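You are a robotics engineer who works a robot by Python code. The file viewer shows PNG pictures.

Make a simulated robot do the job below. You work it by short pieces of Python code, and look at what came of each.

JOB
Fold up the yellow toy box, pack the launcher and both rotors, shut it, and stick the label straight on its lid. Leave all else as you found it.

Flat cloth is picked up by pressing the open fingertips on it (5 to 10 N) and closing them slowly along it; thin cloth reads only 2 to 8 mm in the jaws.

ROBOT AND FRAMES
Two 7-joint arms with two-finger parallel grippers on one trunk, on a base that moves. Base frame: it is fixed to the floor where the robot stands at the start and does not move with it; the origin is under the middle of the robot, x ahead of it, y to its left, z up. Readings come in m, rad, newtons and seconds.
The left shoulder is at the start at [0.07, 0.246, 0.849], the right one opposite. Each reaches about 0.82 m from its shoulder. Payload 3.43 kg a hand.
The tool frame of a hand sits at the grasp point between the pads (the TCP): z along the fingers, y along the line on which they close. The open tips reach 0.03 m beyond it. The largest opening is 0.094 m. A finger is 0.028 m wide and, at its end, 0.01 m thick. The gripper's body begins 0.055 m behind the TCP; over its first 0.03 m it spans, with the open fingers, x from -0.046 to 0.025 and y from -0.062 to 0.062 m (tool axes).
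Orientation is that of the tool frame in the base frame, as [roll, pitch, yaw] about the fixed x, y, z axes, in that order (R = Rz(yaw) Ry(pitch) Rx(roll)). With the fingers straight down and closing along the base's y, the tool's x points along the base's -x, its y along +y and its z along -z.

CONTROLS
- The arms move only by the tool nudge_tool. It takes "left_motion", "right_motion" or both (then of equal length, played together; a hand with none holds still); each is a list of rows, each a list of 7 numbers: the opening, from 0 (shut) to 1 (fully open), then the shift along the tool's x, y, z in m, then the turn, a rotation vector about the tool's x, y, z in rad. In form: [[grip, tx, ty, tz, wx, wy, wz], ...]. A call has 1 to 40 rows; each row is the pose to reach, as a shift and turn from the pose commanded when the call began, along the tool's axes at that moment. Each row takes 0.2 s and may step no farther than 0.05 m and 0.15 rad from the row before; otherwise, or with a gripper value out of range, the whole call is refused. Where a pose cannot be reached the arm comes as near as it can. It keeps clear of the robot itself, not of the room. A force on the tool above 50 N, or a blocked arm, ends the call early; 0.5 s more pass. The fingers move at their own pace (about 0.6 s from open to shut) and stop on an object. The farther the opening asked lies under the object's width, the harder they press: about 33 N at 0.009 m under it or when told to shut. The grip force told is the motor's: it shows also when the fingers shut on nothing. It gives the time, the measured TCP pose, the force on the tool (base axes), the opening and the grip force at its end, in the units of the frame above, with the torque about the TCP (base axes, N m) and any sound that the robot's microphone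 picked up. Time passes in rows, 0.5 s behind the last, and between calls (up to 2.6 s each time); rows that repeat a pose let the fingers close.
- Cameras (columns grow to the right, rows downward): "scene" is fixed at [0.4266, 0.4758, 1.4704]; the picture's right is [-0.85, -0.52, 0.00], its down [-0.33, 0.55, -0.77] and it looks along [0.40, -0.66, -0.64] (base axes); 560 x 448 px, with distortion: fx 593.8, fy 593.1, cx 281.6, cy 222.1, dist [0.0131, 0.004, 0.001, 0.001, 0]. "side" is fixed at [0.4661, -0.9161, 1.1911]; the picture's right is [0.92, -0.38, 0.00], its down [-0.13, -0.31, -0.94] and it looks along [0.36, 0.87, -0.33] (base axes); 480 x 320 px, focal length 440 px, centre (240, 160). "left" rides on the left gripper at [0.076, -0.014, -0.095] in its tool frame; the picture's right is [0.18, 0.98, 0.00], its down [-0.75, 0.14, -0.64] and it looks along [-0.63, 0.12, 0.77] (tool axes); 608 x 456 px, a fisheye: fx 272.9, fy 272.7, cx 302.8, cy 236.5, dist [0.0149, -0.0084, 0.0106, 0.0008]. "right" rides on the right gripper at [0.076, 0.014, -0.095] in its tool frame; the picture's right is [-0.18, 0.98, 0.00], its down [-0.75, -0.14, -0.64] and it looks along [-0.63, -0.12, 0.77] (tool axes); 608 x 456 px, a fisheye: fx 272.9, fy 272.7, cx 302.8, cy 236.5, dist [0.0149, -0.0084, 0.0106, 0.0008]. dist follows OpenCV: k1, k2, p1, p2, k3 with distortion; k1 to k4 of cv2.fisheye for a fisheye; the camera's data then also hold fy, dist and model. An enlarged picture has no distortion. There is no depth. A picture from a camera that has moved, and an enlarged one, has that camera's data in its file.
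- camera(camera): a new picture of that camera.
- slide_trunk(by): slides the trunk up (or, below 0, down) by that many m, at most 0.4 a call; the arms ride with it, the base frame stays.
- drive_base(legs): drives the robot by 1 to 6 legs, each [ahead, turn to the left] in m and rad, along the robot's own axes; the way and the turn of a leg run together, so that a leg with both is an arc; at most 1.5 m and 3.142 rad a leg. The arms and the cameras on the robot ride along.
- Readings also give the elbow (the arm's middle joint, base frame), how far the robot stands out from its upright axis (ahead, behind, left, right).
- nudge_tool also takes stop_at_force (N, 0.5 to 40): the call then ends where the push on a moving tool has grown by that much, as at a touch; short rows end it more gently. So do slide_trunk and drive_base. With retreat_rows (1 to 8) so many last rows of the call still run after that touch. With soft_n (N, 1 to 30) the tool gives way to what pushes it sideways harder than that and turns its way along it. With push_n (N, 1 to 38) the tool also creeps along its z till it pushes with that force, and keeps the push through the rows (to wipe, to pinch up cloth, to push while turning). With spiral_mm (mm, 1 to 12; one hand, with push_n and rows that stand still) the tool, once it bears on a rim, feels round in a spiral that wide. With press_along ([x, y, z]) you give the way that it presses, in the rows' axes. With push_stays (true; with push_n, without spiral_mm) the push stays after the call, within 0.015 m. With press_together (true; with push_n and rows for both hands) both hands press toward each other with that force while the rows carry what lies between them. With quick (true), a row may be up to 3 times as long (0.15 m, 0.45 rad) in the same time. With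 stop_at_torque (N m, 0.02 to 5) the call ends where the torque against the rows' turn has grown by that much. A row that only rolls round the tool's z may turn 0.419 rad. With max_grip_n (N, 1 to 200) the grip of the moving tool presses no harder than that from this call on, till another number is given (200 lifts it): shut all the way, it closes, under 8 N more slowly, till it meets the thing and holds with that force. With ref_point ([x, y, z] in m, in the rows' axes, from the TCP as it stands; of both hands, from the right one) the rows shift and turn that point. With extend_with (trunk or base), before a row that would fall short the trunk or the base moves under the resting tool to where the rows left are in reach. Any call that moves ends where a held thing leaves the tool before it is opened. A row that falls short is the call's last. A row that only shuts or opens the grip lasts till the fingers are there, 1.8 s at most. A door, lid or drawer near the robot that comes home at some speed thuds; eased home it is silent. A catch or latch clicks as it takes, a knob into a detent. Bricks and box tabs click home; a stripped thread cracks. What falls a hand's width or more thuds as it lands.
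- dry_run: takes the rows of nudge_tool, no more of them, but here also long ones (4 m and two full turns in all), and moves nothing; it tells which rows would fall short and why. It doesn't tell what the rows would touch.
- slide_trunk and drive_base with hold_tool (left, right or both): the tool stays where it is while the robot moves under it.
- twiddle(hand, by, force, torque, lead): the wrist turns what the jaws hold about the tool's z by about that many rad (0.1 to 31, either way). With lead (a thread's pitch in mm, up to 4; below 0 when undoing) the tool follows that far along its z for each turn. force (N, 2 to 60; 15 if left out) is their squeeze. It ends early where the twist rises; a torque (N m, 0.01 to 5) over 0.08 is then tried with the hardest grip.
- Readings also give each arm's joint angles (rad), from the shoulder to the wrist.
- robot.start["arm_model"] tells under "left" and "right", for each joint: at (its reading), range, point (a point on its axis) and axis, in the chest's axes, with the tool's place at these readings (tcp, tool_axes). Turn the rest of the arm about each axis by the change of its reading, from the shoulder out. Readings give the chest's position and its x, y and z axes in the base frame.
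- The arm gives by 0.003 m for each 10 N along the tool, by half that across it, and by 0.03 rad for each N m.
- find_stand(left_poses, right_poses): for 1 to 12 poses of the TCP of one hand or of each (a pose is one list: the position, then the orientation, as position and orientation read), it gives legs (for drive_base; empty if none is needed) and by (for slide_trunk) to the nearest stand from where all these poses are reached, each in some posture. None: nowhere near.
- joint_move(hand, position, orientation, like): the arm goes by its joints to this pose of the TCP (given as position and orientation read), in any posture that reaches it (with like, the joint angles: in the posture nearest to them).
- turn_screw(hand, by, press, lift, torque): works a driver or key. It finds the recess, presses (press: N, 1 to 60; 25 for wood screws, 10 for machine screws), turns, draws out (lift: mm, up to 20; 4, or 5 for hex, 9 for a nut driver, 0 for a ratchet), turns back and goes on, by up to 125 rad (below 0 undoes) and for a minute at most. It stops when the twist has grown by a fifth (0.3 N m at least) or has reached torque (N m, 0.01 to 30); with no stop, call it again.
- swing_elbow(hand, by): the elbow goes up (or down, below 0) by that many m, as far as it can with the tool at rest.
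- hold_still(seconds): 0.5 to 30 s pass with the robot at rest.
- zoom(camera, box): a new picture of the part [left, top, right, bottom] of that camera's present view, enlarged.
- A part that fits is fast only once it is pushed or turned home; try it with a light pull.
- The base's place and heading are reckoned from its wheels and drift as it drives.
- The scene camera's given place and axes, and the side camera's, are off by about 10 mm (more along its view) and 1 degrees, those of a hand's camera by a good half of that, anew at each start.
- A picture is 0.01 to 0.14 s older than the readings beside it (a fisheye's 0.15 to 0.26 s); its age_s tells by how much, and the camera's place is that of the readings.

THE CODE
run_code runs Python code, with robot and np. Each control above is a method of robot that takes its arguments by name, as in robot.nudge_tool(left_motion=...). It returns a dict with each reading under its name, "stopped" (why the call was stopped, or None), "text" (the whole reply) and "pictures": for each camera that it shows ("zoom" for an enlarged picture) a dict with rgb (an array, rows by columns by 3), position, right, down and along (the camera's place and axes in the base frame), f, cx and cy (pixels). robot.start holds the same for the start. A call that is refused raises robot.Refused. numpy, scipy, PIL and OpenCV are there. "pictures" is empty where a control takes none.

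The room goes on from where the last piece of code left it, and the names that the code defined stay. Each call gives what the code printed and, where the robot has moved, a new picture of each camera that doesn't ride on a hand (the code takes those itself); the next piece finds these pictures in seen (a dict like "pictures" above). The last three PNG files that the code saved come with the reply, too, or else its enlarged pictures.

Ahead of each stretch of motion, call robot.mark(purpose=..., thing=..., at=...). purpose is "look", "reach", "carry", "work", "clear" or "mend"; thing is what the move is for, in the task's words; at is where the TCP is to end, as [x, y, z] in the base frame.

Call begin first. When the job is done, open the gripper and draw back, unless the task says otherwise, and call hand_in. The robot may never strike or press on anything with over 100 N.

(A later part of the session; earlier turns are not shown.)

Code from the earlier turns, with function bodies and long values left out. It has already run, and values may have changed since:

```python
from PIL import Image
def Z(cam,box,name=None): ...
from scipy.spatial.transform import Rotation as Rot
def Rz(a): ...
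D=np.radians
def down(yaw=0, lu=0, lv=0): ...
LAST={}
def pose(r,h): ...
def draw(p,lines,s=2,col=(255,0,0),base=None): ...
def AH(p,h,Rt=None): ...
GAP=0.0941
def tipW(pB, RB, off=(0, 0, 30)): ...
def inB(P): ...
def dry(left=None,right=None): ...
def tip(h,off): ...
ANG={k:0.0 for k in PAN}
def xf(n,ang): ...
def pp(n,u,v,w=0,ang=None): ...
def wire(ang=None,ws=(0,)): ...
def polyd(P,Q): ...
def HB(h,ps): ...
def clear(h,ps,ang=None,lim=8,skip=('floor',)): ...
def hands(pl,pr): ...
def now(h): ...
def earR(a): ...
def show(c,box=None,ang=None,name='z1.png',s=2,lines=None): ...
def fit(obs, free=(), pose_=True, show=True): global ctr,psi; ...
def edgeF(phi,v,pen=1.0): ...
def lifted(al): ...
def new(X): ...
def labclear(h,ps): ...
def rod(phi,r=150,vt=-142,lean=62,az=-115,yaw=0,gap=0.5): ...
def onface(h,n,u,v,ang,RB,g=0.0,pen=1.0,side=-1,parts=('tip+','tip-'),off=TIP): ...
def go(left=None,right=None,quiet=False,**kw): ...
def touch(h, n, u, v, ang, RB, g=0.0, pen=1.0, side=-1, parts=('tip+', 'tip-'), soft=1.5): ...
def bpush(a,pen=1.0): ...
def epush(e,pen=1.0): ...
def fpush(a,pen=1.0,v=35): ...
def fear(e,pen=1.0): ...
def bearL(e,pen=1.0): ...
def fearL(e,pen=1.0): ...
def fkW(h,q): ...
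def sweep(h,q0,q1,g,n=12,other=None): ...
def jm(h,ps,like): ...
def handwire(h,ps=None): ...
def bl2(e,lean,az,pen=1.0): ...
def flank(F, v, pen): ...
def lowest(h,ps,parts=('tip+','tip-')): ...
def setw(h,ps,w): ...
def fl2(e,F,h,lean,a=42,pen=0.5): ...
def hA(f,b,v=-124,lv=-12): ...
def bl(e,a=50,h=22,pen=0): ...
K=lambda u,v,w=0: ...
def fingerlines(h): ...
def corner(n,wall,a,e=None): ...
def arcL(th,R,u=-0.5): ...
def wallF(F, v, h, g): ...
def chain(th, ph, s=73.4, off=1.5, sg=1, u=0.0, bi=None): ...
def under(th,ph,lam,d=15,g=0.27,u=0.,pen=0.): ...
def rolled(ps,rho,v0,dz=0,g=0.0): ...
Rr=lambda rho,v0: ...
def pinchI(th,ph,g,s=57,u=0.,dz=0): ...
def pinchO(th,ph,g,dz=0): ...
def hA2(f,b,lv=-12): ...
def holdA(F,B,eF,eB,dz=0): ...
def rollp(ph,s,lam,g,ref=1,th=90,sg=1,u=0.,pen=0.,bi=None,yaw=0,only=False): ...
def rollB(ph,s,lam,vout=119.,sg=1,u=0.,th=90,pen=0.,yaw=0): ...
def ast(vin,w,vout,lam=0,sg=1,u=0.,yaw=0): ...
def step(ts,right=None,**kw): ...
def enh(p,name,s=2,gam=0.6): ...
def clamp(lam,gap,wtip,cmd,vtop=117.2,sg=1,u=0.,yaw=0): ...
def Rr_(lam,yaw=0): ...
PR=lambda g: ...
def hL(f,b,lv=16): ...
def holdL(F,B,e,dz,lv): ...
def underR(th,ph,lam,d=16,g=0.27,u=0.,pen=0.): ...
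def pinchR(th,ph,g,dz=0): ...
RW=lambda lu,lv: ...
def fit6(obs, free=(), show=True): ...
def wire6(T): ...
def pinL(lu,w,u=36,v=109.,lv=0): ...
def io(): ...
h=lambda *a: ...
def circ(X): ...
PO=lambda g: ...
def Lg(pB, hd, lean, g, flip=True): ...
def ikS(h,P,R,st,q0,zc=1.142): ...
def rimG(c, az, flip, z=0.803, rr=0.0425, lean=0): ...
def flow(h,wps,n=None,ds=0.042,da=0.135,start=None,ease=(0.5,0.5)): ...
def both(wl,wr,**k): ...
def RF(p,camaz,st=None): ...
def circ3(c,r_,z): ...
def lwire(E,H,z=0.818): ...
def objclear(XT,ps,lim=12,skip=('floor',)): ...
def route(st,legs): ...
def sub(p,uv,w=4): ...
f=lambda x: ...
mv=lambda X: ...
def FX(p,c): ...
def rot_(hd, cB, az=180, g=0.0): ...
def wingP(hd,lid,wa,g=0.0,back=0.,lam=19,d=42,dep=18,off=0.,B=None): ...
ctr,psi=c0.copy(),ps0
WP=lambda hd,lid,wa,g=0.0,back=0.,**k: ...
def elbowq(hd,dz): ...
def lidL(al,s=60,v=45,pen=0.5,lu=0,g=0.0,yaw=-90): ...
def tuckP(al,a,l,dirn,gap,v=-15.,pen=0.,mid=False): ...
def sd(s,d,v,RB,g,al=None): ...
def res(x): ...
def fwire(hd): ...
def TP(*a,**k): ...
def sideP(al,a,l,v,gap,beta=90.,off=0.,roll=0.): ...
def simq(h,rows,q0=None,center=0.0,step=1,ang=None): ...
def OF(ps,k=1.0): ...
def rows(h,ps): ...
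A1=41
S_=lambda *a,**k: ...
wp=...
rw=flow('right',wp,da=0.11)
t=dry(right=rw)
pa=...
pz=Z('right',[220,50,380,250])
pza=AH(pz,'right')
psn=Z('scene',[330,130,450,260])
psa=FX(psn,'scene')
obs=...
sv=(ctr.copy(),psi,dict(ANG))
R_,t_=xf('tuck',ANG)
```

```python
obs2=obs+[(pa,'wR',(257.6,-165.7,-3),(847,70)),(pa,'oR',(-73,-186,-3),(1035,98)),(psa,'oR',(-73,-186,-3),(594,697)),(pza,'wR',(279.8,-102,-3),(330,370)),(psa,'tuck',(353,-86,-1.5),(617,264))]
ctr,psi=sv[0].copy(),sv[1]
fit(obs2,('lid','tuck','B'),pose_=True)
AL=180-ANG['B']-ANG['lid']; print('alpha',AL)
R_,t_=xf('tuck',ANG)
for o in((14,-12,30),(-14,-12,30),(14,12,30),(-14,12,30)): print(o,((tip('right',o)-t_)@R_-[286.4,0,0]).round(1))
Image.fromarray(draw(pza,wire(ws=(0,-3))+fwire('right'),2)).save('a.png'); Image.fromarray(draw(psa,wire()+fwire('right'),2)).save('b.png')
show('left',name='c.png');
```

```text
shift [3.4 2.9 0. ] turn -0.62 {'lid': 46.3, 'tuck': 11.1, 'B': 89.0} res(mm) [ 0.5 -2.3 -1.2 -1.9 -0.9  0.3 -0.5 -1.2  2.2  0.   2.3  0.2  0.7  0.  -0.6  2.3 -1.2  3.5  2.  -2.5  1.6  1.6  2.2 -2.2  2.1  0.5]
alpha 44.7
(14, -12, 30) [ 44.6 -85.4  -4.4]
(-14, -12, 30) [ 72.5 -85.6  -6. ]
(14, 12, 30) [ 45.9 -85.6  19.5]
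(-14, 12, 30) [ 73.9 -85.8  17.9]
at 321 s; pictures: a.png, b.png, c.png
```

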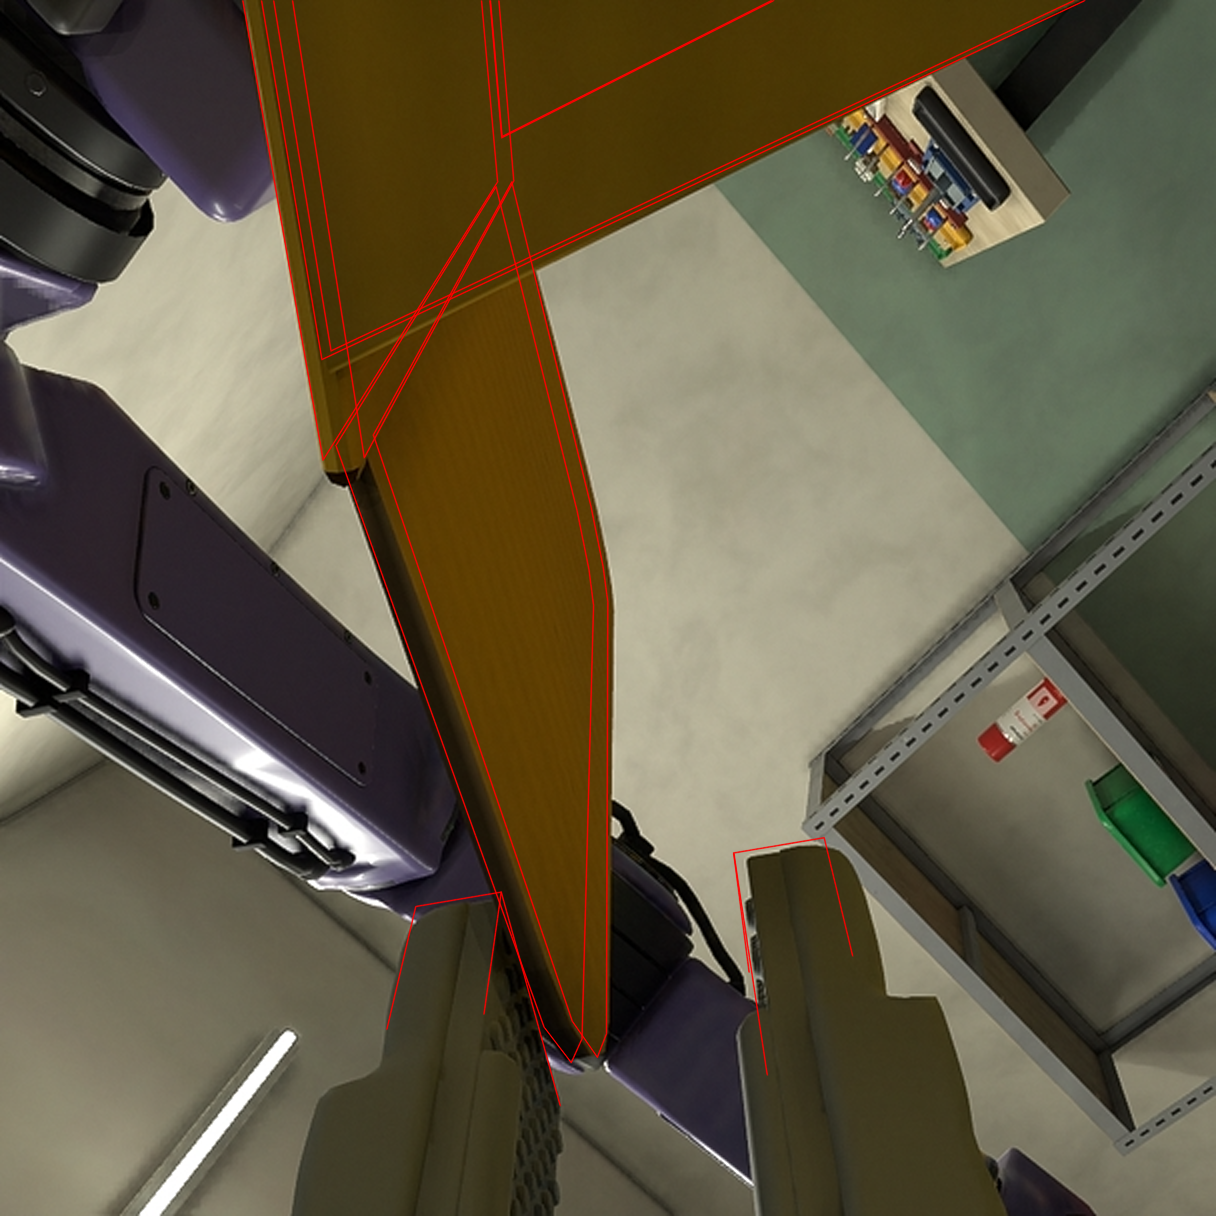

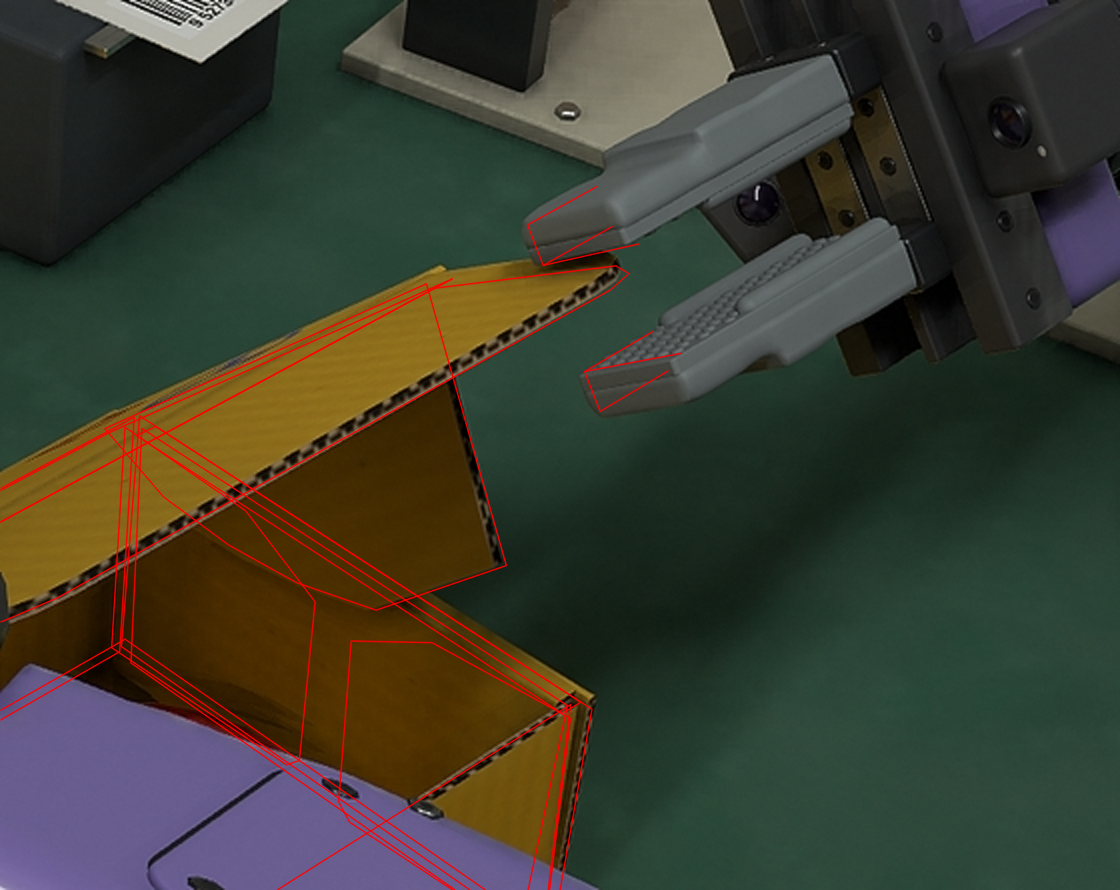

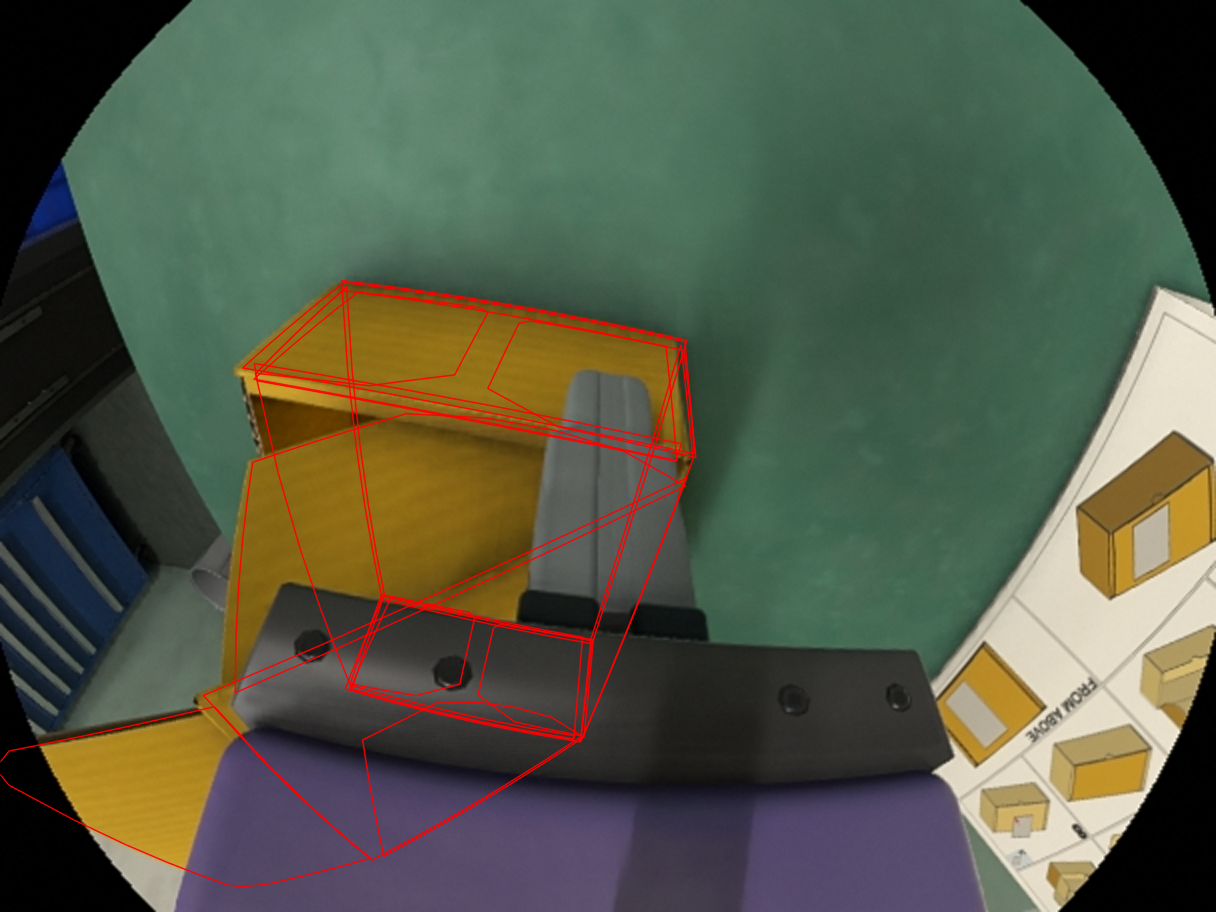

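```python
lp=59; vp=-82
r0=flow('right',[S_(44.7,10.5,lp,vp,0)],n=3); r0=[r0[0][:2]+(0.25,),r0[1][:2]+(0.1,),r0[2][:2]+(0.0,),r0[2][:2]+(0.0,),r0[2][:2]+(0.0,)]
aa=np.r_[14,np.arange(20,75,7.0)]
r1=[S_(44.7-3*(a-10)/87,a,lp,vp,0) for a in aa]
t=dry(right=r0+r1); simq('right',r0+r1,step=4)
if 'every row' in t:
    robot.mark(purpose="work",thing="yellow toy box: fold the lid's tuck flap",at=r1[-1][0].tolist())
    r=go(right=r0+r1,max_grip_n=200); ANG['tuck']=aa[-1]; AL=44.7-3*(aa[-1]-10)/87; ANG['lid']=180-ANG['B']-AL
    pa=show('right',name='a.png'); show('left',name='c.png');
```

```text
DRY 14 every row is in reach
0 [ 2.06  0.94  0.56  1.99 -2.65  1.01 -0.57] 0.0 dq 0.01 el [-250. -506.  403.] wr [ -75. -305.  199.]
4 [ 2.06  0.94  0.57  1.99 -2.64  1.   -0.59] 0.0 dq 0.0 el [-250. -506.  403.] wr [ -73. -302.  204.]
8 [ 1.92  1.    0.68  1.99 -2.72  0.95 -1.  ] 0.0 dq 0.12 el [-254. -516.  375.] wr [ -84. -302.  179.]
12 [ 1.72  1.02  0.81  1.93 -2.8   0.94 -1.51] 0.0 dq 0.12 el [-251. -517.  344.] wr [ -83. -302.  148.]
13 [ 1.68  1.01  0.85  1.9  -2.82  0.94 -1.63] 0.0002 dq 0.12 el [-250. -515.  337.] wr [ -80. -302.  141.]
 >> None | stops so far: 1, the hardest at 54 N
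 l tcp [ 47.7 117.9 104.4] err [ 0.6 -1.8  9.6] 0.012 F [ 0.3  1.4 19.4] T [-0.18 -0.02 -0.02] gap 0.0 25.5 q [ 1.8  0.4  1.1  1.2 -0.7 -1.6 -0.5]
 r tcp [ -81.3 -112.2  141.5] err [-1.  -0.2  0.8] 0.003 F [-2.9 -3.9  2.2] T [0.03 0.06 0.04] gap 0.0016 33.2 q [ 1.9  0.9  0.6  1.9 -2.6  1.1 -1.8]
at 325 s; pictures: scene, side, a.png, c.png
```

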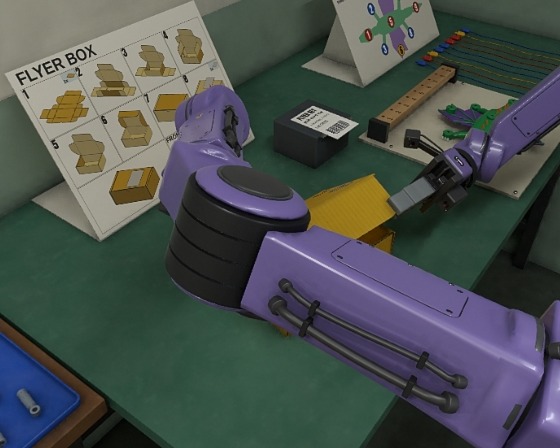

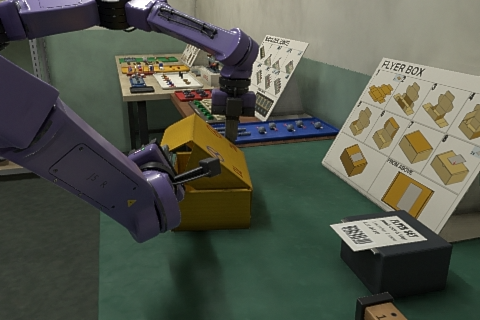

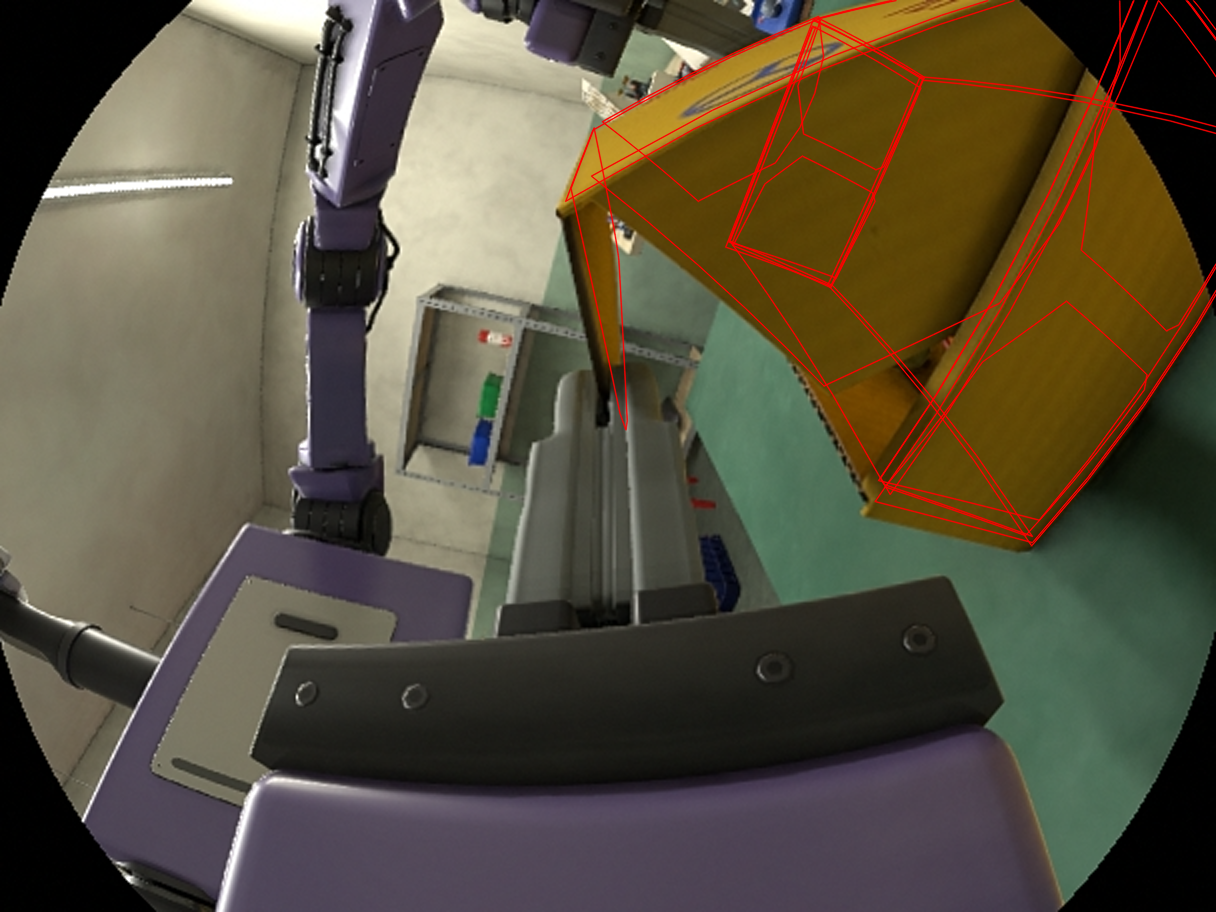

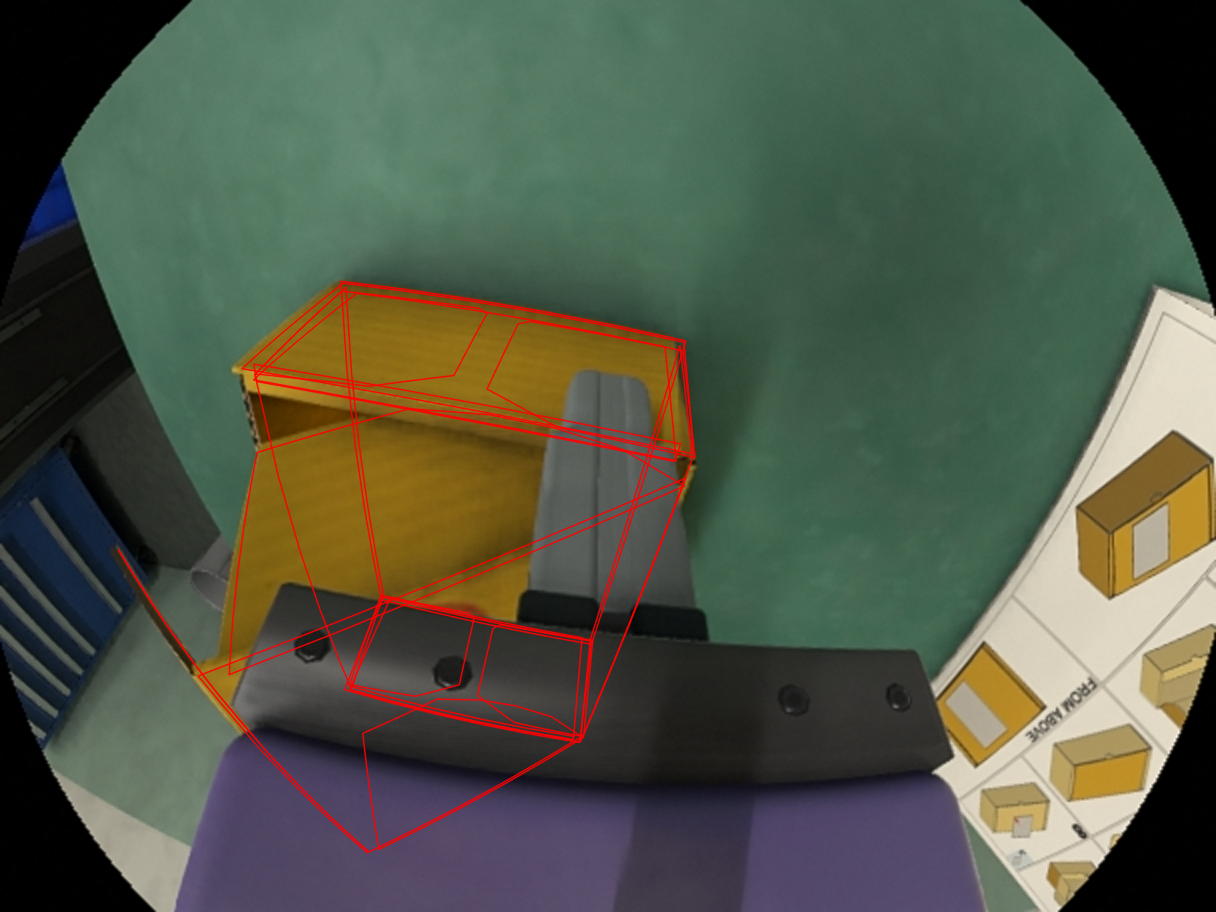

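```python
r1=[S_(44.7-3*(a-10)/87,a,lp,vp,0) for a in (74,81,88,94,98)]
for a,r_ in zip((74,81,88,94,98),r1): print(a,{k:v_ for k,v_ in clear('right',r_,{'lid':180-ANG['B']-(44.7-3*(a-10)/87),'tuck':a},lim=10).items() if 'tuck' not in k})
t=dry(right=r1)
def tauH():
    H=pp('tuck',286.4,0,-1.5); P=inB(pose(LAST,'right')[0]); F=Rz(psi).T@np.array(LAST['right_wrist_force']); T=Rz(psi).T@np.array(LAST['right_ft_torque']); O=pp('lid',147.6,0,-1.5)
    return round(float(T[1]+np.cross((P-H)/1000,F)[1]),3),round(float(T[1]+np.cross((P-O)/1000,F)[1]),3)
print(tauH())
if 'every row' in t:
    r=go(right=r1); ANG['tuck']=98; AL=41.7; ANG['lid']=180-ANG['B']-AL; print(tauH())
    pa=show('right',name='a.png'); show('left',name='c.png');
```

```text
74 {}
81 {}
88 {'fin+:wR': 7.2}
94 {'tip+:wR': 8.1, 'fin+:wR': 2.5}
98 {'tip+:wR': 4.9, 'fin+:wR': 0.0}
DRY 5 every row is in reach
(0.255, 0.209)
 >> None | stops so far: 1, the hardest at 54 N
 l tcp [ 47.7 117.9 104.4] err [ 0.6 -1.8  9.6] 0.012 F [ 0.2  0.4 20.3] T [-0.19 -0.06 -0.01] gap 0.0 25.0 q [ 1.8  0.4  1.1  1.2 -0.7 -1.6 -0.5]
 r tcp [ -62.5 -113.6  114.7] err [-0.7 -1.6 -1.3] 0.005 F [-2.2 -4.6  1.2] T [0.07 0.01 0.15] gap 0.0016 33.2 q [ 1.8  0.8  0.6  1.8 -2.6  1.1 -2.4]
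(0.166, 0.084)
at 326 s; pictures: scene, side, a.png, c.png
```

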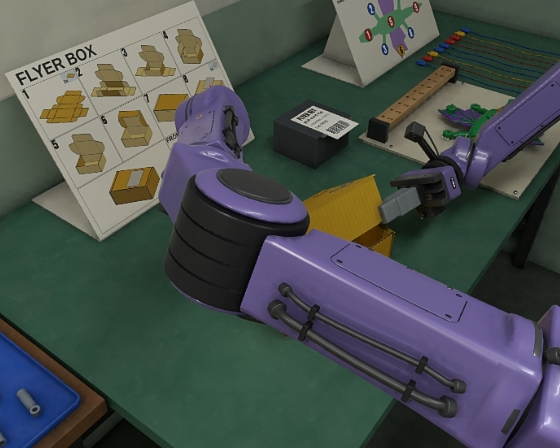

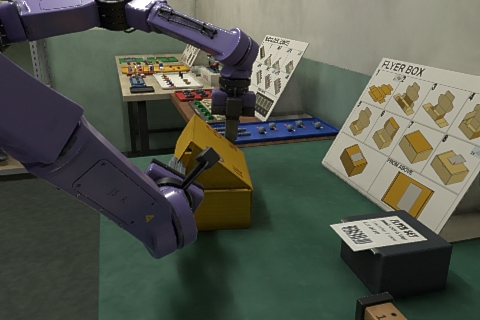

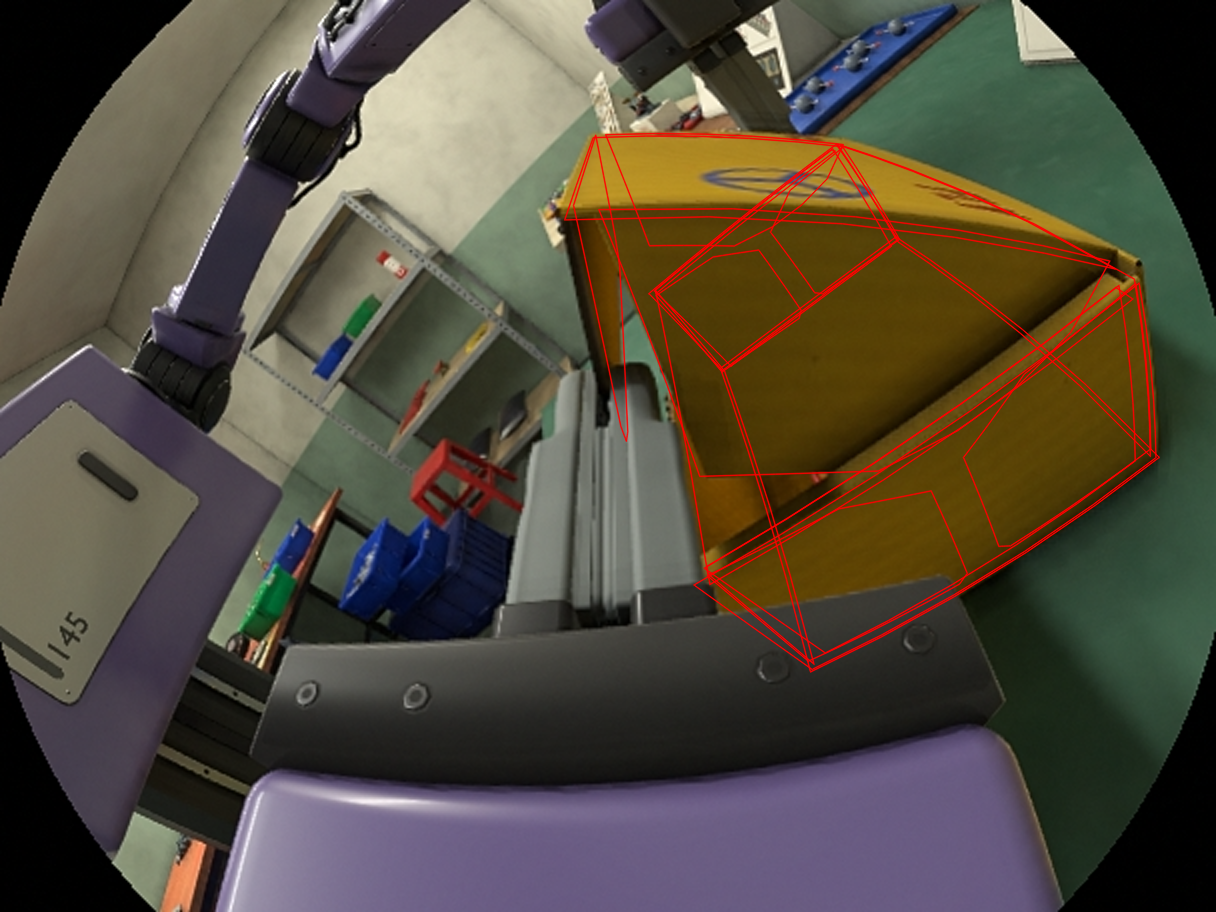

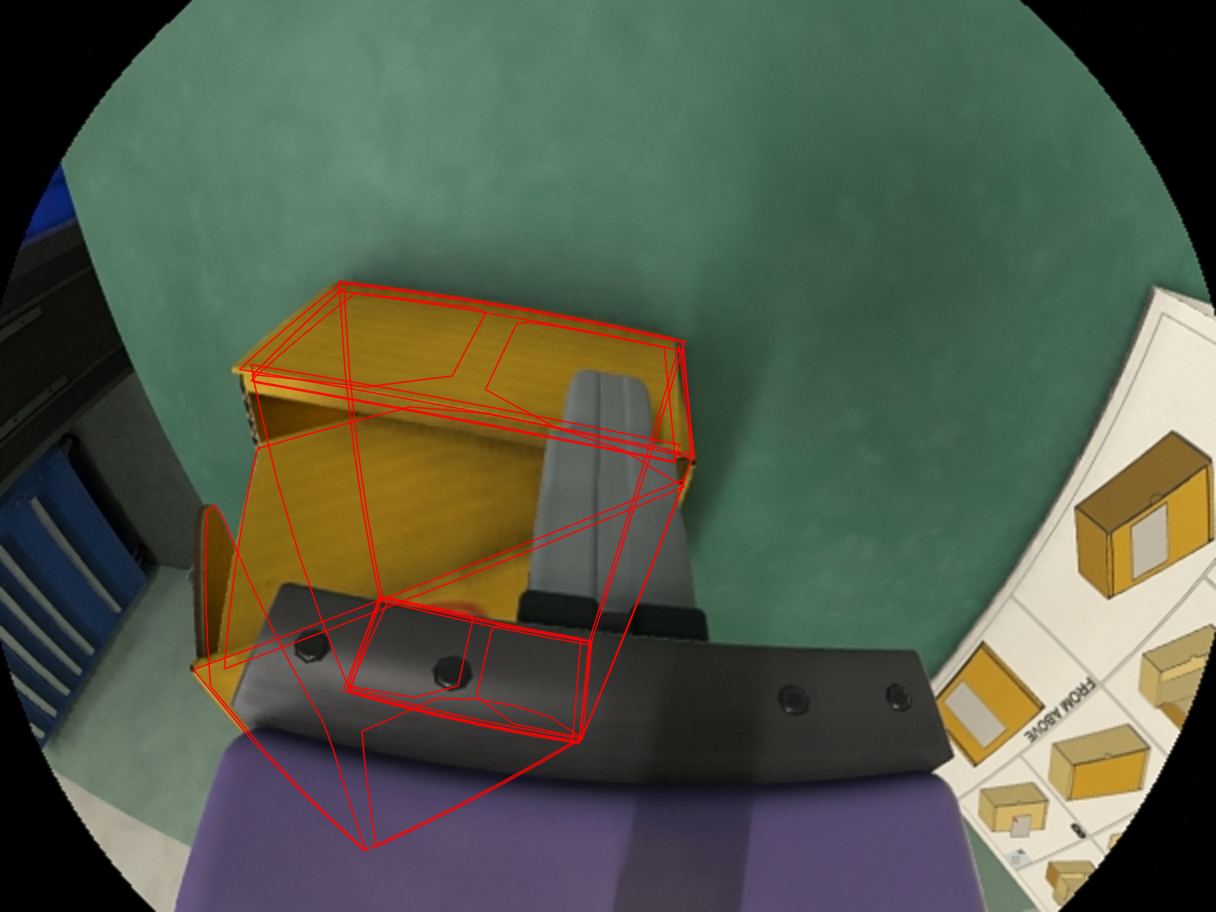

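```python
OFR=np.array([1.5,0,0])
def lowP(al,a,l,dirn,gap,v=66.,pen=0.):
    an={'lid':180-ANG['B']-al,'tuck':a}; c=pp('tuck',286.4+l,v,-3,an); n=xf('tuck',{**ANG,**an})[0]@[0,0,-1.]; RB=down(90,-(dirn-90),0)
    X=np.array([(0,t,0) for t in(0,9)])@RB.T; d=(X@n).min()
    return OF((*tipW(c-n*(d+pen),RB,(0,gap/2,30)),gap/GAP/1000))
def FP(p,dirn,beta,gap):
    RB=down(90,-(dirn-90),0)@Rot.from_rotvec([0,-D(beta),0]).as_matrix(); return (*tipW(p,RB),gap/GAP/1000)
ra=[S_(41.5,a,lp,vp,0) for a in (94,87,80,73,66)]+[S_(41.5,60,lp,vp,16),S_(41.5,56,lp,vp,30),S_(41.5,54,lp,vp-3,42)]
end=lowP(42,48,46,132,42,66,pen=-16)
wp=[S_(41.5,44,lp,-108,42,off=-10)+(0.03,), FP((-92,-116,188),160,84,42), FP((-86,-100,208),140,62,42), FP((-72,-40,216),132,32,42), FP((-66,25,214),132,10,42), end]
rb=flow('right',wp,start=ra[-1],ease=(0.8,0.5),da=0.125); rw=ra+rb; print(len(rw)); simq('right',rw,step=2); t=dry(right=rw)
for a_ in (38,55):
    print(a_,[min(list(clear('right',r_,{'lid':180-ANG['B']-43,'tuck':a_},lim=30).values())+[30]) for r_ in rw[7:]])
print([hands(now('left'),r_) for r_ in rw[-5:]])
```

```text
27
0 [ 1.81  0.81  0.58  1.8  -2.61  1.13 -2.33] 0.0001 dq 0.06 el [-214. -477.  363.] wr [ -65. -302.  118.]
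2 [ 1.89  0.8   0.51  1.87 -2.56  1.13 -2.12] 0.0 dq 0.1 el [-216. -477.  378.] wr [ -76. -302.  128.]
4 [ 1.97  0.78  0.45  1.92 -2.51  1.15 -1.91] 0.0 dq 0.11 el [-218. -474.  395.] wr [ -83. -302.  140.]
6 [ 2.03  0.76  0.4   1.95 -2.48  1.16 -1.75] 0.0001 dq 0.06 el [-219. -471.  408.] wr [ -86. -302.  150.]
8 [ 2.08  0.77  0.33  1.95 -2.51  1.22 -1.63] 0.0 dq 0.09 el [-225. -476.  416.] wr [ -87. -321.  152.]
10 [ 2.18  0.77  0.23  2.02 -2.46  1.23 -1.43] 0.0 dq 0.1 el [-235. -478.  435.] wr [ -99. -333.  164.]
12 [ 2.35  0.74  0.12  2.12 -2.35  1.2  -1.21] 0.0 dq 0.11 el [-252. -476.  467.] wr [-113. -335.  196.]
14 [ 2.53  0.68  0.04  2.27 -2.08  1.02 -1.09] 0.0 dq 0.14 el [-274. -466.  504.] wr [-140. -323.  232.]
16 [ 2.68  0.58  0.05  2.39 -1.75  0.85 -0.98] 0.0 dq 0.17 el [-294. -443.  541.] wr [-162. -299.  268.]
18 [ 2.81  0.39  0.16  2.47 -1.27  0.67 -0.99] 0.0001 dq 0.27 el [-318. -393.  582.] wr [-182. -255.  308.]
20 [ 2.94  0.07  0.35  2.45 -0.78  0.5  -0.89] 0.0 dq 0.22 el [-356. -302.  615.] wr [-194. -188.  343.]
22 [ 2.97 -0.16  0.57  2.33 -0.03  0.22 -1.12] 0.0317 dq 0.46 el [-374. -231.  611.] wr [-203. -109.  348.]
24 [ 2.97 -0.39  0.73  2.1  -0.92 -0.27  0.29] 0.0624 dq 1.47 el [-386. -165.  590.] wr [-211.  -15.  345.]
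26 [ 2.79 -0.4   0.85  1.81 -0.91 -0.8   0.5 ] 0.0002 dq 0.2 el [-346. -156.  572.] wr [-207.   66.  361.]
DRY 27 every row is in reach
38 [0.0, 7.5, 16.2, 21.7, 28.9, 25.6, 25.0, 23.3, 20.9, 18.5, 16.0, 10.6, 11.3, 14.1, 15.3, 15.7, 16.3, 17.1, 9.8, 3.0]
55 [16.8, 17.2, 21.9, 24.7, 23.3, 25.0, 26.4, 26.5, 26.4, 26.9, 27.3, 27.6, 30, 30, 30, 30, 30, 30, 26.5, 19.3]
[111.3, 91.8, 71.3, 48.0, 38.4]
at 326 s; pictures: scene, side
```

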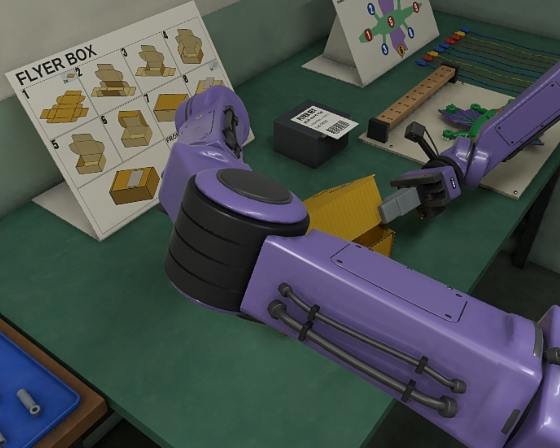

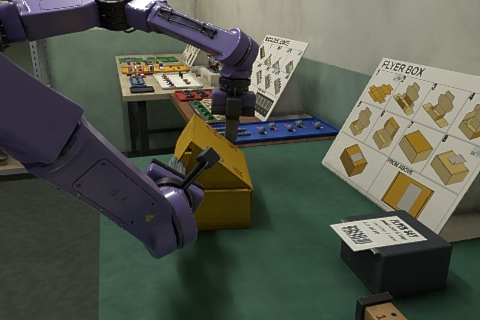

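```python
ra=[S_(41.5,a,lp,vp,0) for a in (94,87,80,73,66)]+[S_(41.5,60,lp,vp,14),S_(41.5,55,lp,vp,28),S_(41.5,52,lp,vp,42)]
t=dry(right=ra)
if 'every row' in t:
    robot.mark(purpose="clear",thing="yellow toy box tuck flap",at=ra[-1][0].tolist())
    r=go(right=ra); ANG['tuck']=48; print(tauH())
    pa=show('right',name='a.png'); pl_=show('left',name='c.png');
```

```text
DRY 8 every row is in reach
 >> None | stops so far: 1, the hardest at 54 N
 l tcp [ 47.8 117.8 104.4] err [ 0.7 -2.   9.6] 0.012 F [-1.7  1.6 21.5] T [-0.18 -0.01 -0.02] gap 0.0 25.3 q [ 1.8  0.4  1.1  1.2 -0.7 -1.6 -0.5]
 r tcp [ -87.3 -111.1  151.9] err [ 0.   0.9 -2.1] 0.004 F [-0.3  0.2 -0.5] T [ 0.01 -0.03  0.03] gap 0.042 0.1 q [ 2.   0.8  0.4  2.  -2.5  1.2 -1.7]
(-0.054, -0.132)
at 329 s; pictures: scene, side, a.png, c.png
```

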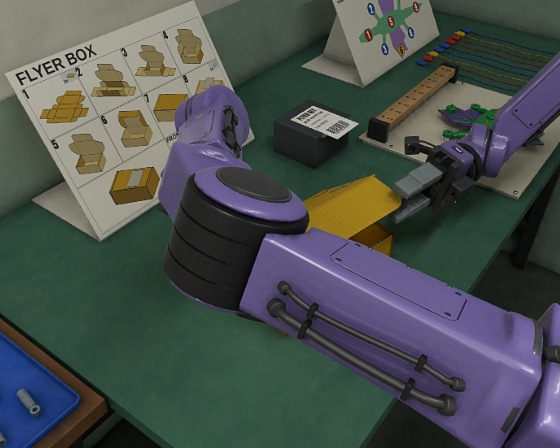

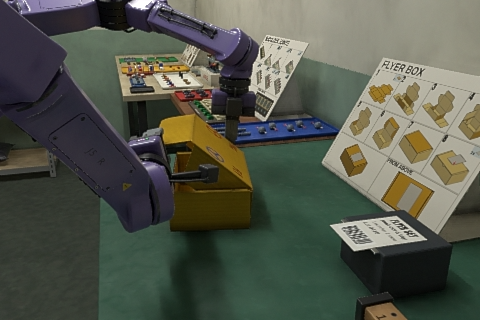

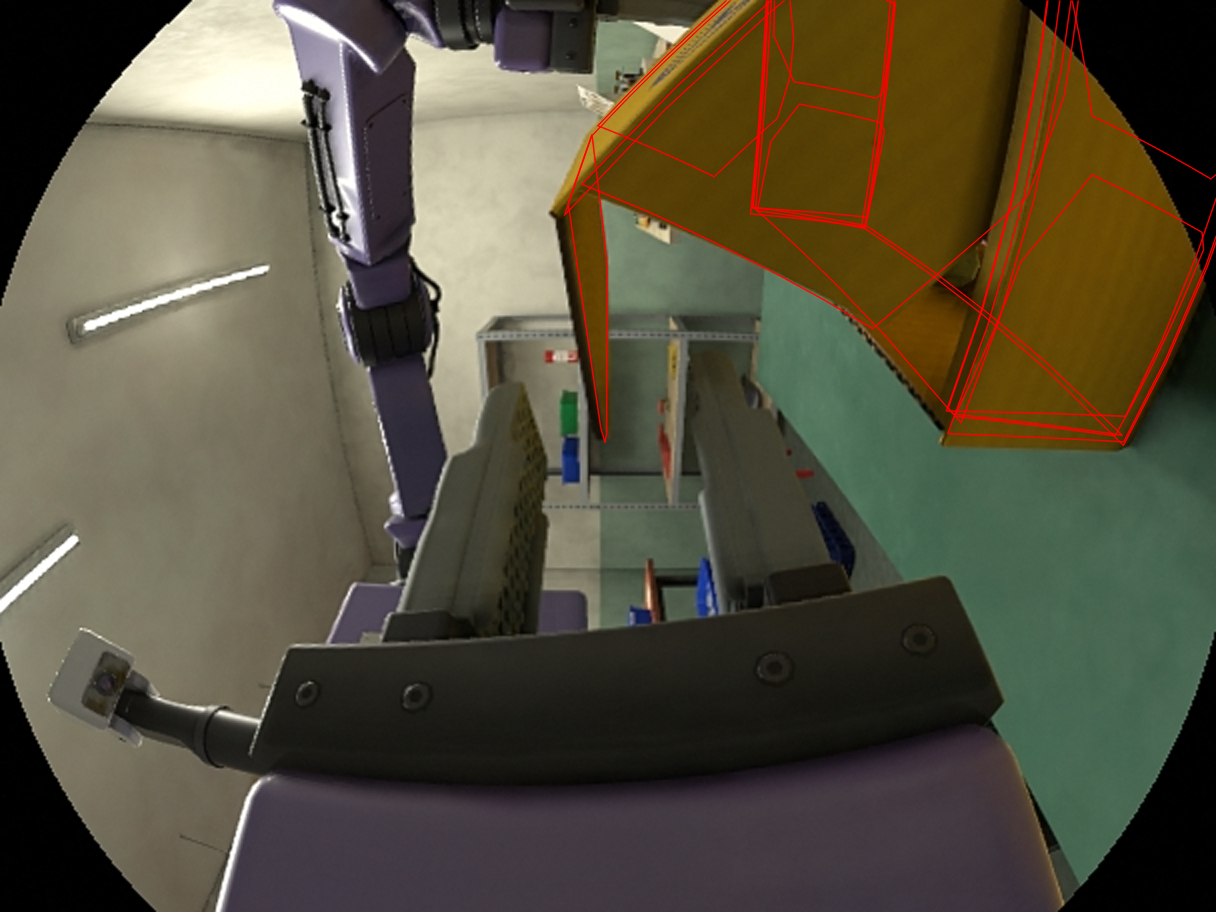

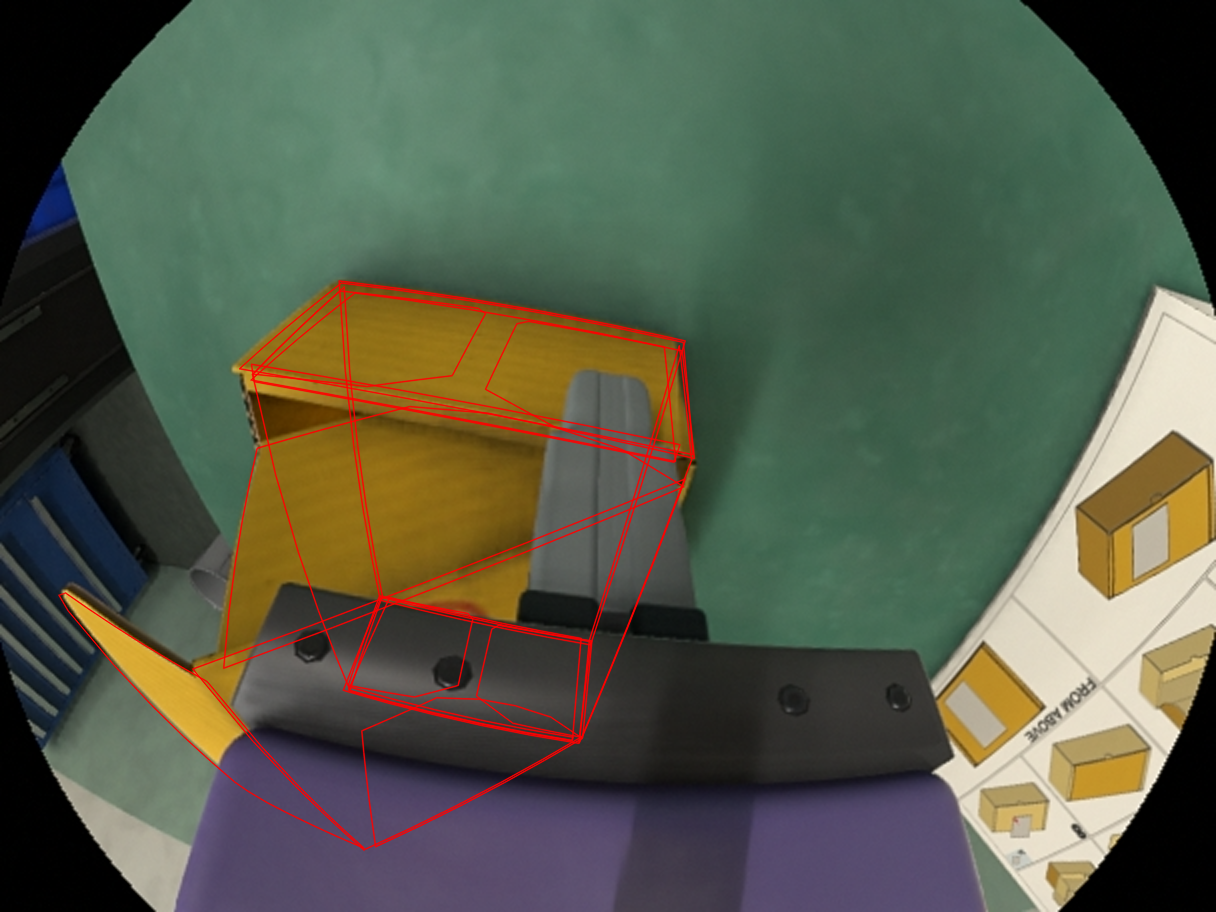

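```python
end=lowP(42,48,46,134,42,66,pen=-12)
V={}
for nm,(d1,d2,d3,d4) in {'a':(165,152,145,138),'b':(165,146,142,138),'c':(170,160,150,140),'d':(160,142,138,136)}.items():
    wp=[S_(41.5,46,lp,-106,42,off=-6)+(0.03,), FP((-84,-116,184),d1,85,42), FP((-66,-104,212),d2,66,42), FP((-50,-50,216),d3,36,42), FP((-52,20,212),d4,12,42), end]
    rb=flow('right',wp,da=0.125); V[nm]=rb; print(nm,len(rb)); simq('right',rb,step=3); t=dry(right=rb)
    print([min(list(clear('right',r_,lim=30).values())+[30]) for r_ in rb])
```

```text
a 18
0 [ 2.07  0.78  0.34  1.96 -2.51  1.21 -1.63] 0.0 dq 0.06 el [-225. -477.  416.] wr [ -88. -319.  154.]
3 [ 2.27  0.77  0.19  2.06 -2.41  1.21 -1.3 ] 0.0 dq 0.11 el [-244. -480.  452.] wr [-101. -335.  185.]
6 [ 2.54  0.73  0.1   2.28 -1.94  0.9  -1.16] 0.0 dq 0.19 el [-279. -476.  502.] wr [-139. -313.  244.]
9 [ 2.68  0.52  0.23  2.44 -1.03  0.69 -1.49] 0.0001 dq 0.35 el [-291. -424.  554.] wr [-175. -248.  292.]
12 [ 2.87 -0.05  0.49  2.4  -0.16  0.62 -1.47] 0.0001 dq 0.28 el [-343. -262.  610.] wr [-202. -144.  330.]
15 [ 2.97 -0.36  0.75  2.08  1.48  0.43 -2.53] 0.0002 dq 0.65 el [-385. -173.  595.] wr [-212.  -10.  358.]
17 [ 2.76 -0.4   0.86  1.83  1.69  0.83 -2.97] 0.0002 dq 0.18 el [-340. -155.  571.] wr [-212.   66.  353.]
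DRY 18 every row is in reach
[16.1, 23.0, 23.7, 23.2, 23.1, 22.6, 23.1, 22.4, 20.5, 21.0, 22.1, 22.6, 22.9, 23.4, 24.2, 24.4, 17.0, 12.0]
b 18
0 [ 2.07  0.78  0.34  1.96 -2.51  1.21 -1.62] 0.0 dq 0.07 el [-225. -477.  417.] wr [ -88. -319.  154.]
3 [ 2.27  0.77  0.18  2.06 -2.41  1.21 -1.29] 0.0 dq 0.12 el [-245. -480.  454.] wr [-101. -335.  186.]
6 [ 2.54  0.69  0.08  2.26 -2.    0.95 -1.07] 0.0 dq 0.15 el [-276. -467.  509.] wr [-133. -317.  244.]
9 [ 2.71  0.49  0.19  2.41 -1.21  0.68 -1.24] 0.0001 dq 0.35 el [-296. -419.  560.] wr [-166. -258.  296.]
12 [ 2.91 -0.08  0.45  2.4  -0.32  0.58 -1.26] 0.0001 dq 0.27 el [-353. -253.  612.] wr [-196. -151.  334.]
15 [ 2.97 -0.4   0.7   2.09 -0.33 -0.09 -0.22] 0.1243 dq 1.67 el [-386. -162.  590.] wr [-202.  -20.  348.]
17 [ 2.76 -0.4   0.86  1.83 -1.01 -0.83  0.61] 0.0002 dq 0.18 el [-340. -155.  571.] wr [-212.   66.  353.]
DRY 18 every row is in reach
[16.2, 23.3, 23.4, 23.2, 23.4, 23.2, 23.6, 23.6, 22.0, 21.4, 22.9, 23.5, 23.4, 23.6, 24.2, 24.5, 17.1, 12.0]
c 17
0 [ 2.07  0.78  0.34  1.96 -2.51  1.21 -1.62] 0.0 dq 0.07 el [-225. -477.  417.] wr [ -88. -319.  154.]
3 [ 2.33  0.8   0.17  2.12 -2.33  1.12 -1.33] 0.0 dq 0.11 el [-256. -488.  458.] wr [-112. -333.  197.]
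6 [ 2.54  0.82  0.17  2.35 -1.66  0.74 -1.42] 0.0001 dq 0.28 el [-287. -494.  489.] wr [-157. -296.  250.]
9 [ 2.64  0.44  0.36  2.47 -0.63  0.81 -1.85] 0.0 dq 0.3 el [-281. -398.  560.] wr [-195. -213.  293.]
12 [ 2.86 -0.1   0.63  2.34  0.34  0.62 -1.85] 0.0002 dq 0.35 el [-344. -242.  607.] wr [-214.  -98.  333.]
15 [ 2.86 -0.4   0.83  1.92  1.7   0.67 -2.86] 0.0002 dq 0.38 el [-362. -158.  581.] wr [-214.   41.  354.]
16 [ 2.76 -0.4   0.86  1.83  1.69  0.84 -2.97] 0.0002 dq 0.16 el [-340. -155.  571.] wr [-212.   66.  353.]
DRY 17 right hand would fall short: row 16 (row 16: the arm would meet the robot's body; short by 0.008 m and 0.035 rad; another posture of the arm reaches the last pose; with extend_with the robot looks for a place from which the rows are in reach)
[16.2, 25.5, 22.6, 22.9, 21.9, 22.6, 21.6, 19.5, 20.0, 21.0, 21.5, 22.0, 22.7, 23.6, 23.5, 16.6, 12.0]
d 19
0 [ 2.07  0.78  0.34  1.96 -2.51  1.21 -1.63] 0.0 dq 0.06 el [-225. -477.  416.] wr [ -88. -319.  154.]
3 [ 2.23  0.76  0.2   2.03 -2.43  1.23 -1.31] 0.0 dq 0.11 el [-239. -477.  448.] wr [ -98. -335.  178.]
6 [ 2.49  0.68  0.08  2.21 -2.12  1.05 -1.05] 0.0 dq 0.14 el [-266. -464.  501.] wr [-124. -325.  231.]
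9 [ 2.7   0.51  0.11  2.36 -1.57  0.75 -0.96] 0.0 dq 0.25 el [-295. -424.  556.] wr [-150. -282.  289.]
12 [ 2.87  0.05  0.34  2.41 -0.71  0.59 -1.07] 0.0002 dq 0.26 el [-336. -294.  610.] wr [-180. -187.  333.]
15 [ 2.97 -0.35  0.64  2.21  0.67  0.21 -1.65] 0.0429 dq 0.71 el [-382. -176.  597.] wr [-203.  -61.  337.]
18 [ 2.76 -0.4   0.86  1.83 -1.01 -0.83  0.61] 0.0002 dq 0.19 el [-340. -155.  571.] wr [-212.   66.  353.]
DRY 19 every row is in reach
[16.1, 21.9, 25.3, 23.1, 23.6, 23.6, 23.4, 24.0, 24.2, 22.7, 22.8, 24.2, 24.7, 24.3, 24.4, 24.9, 25.3, 17.4, 12.0]
at 329 s; pictures: scene, side
```

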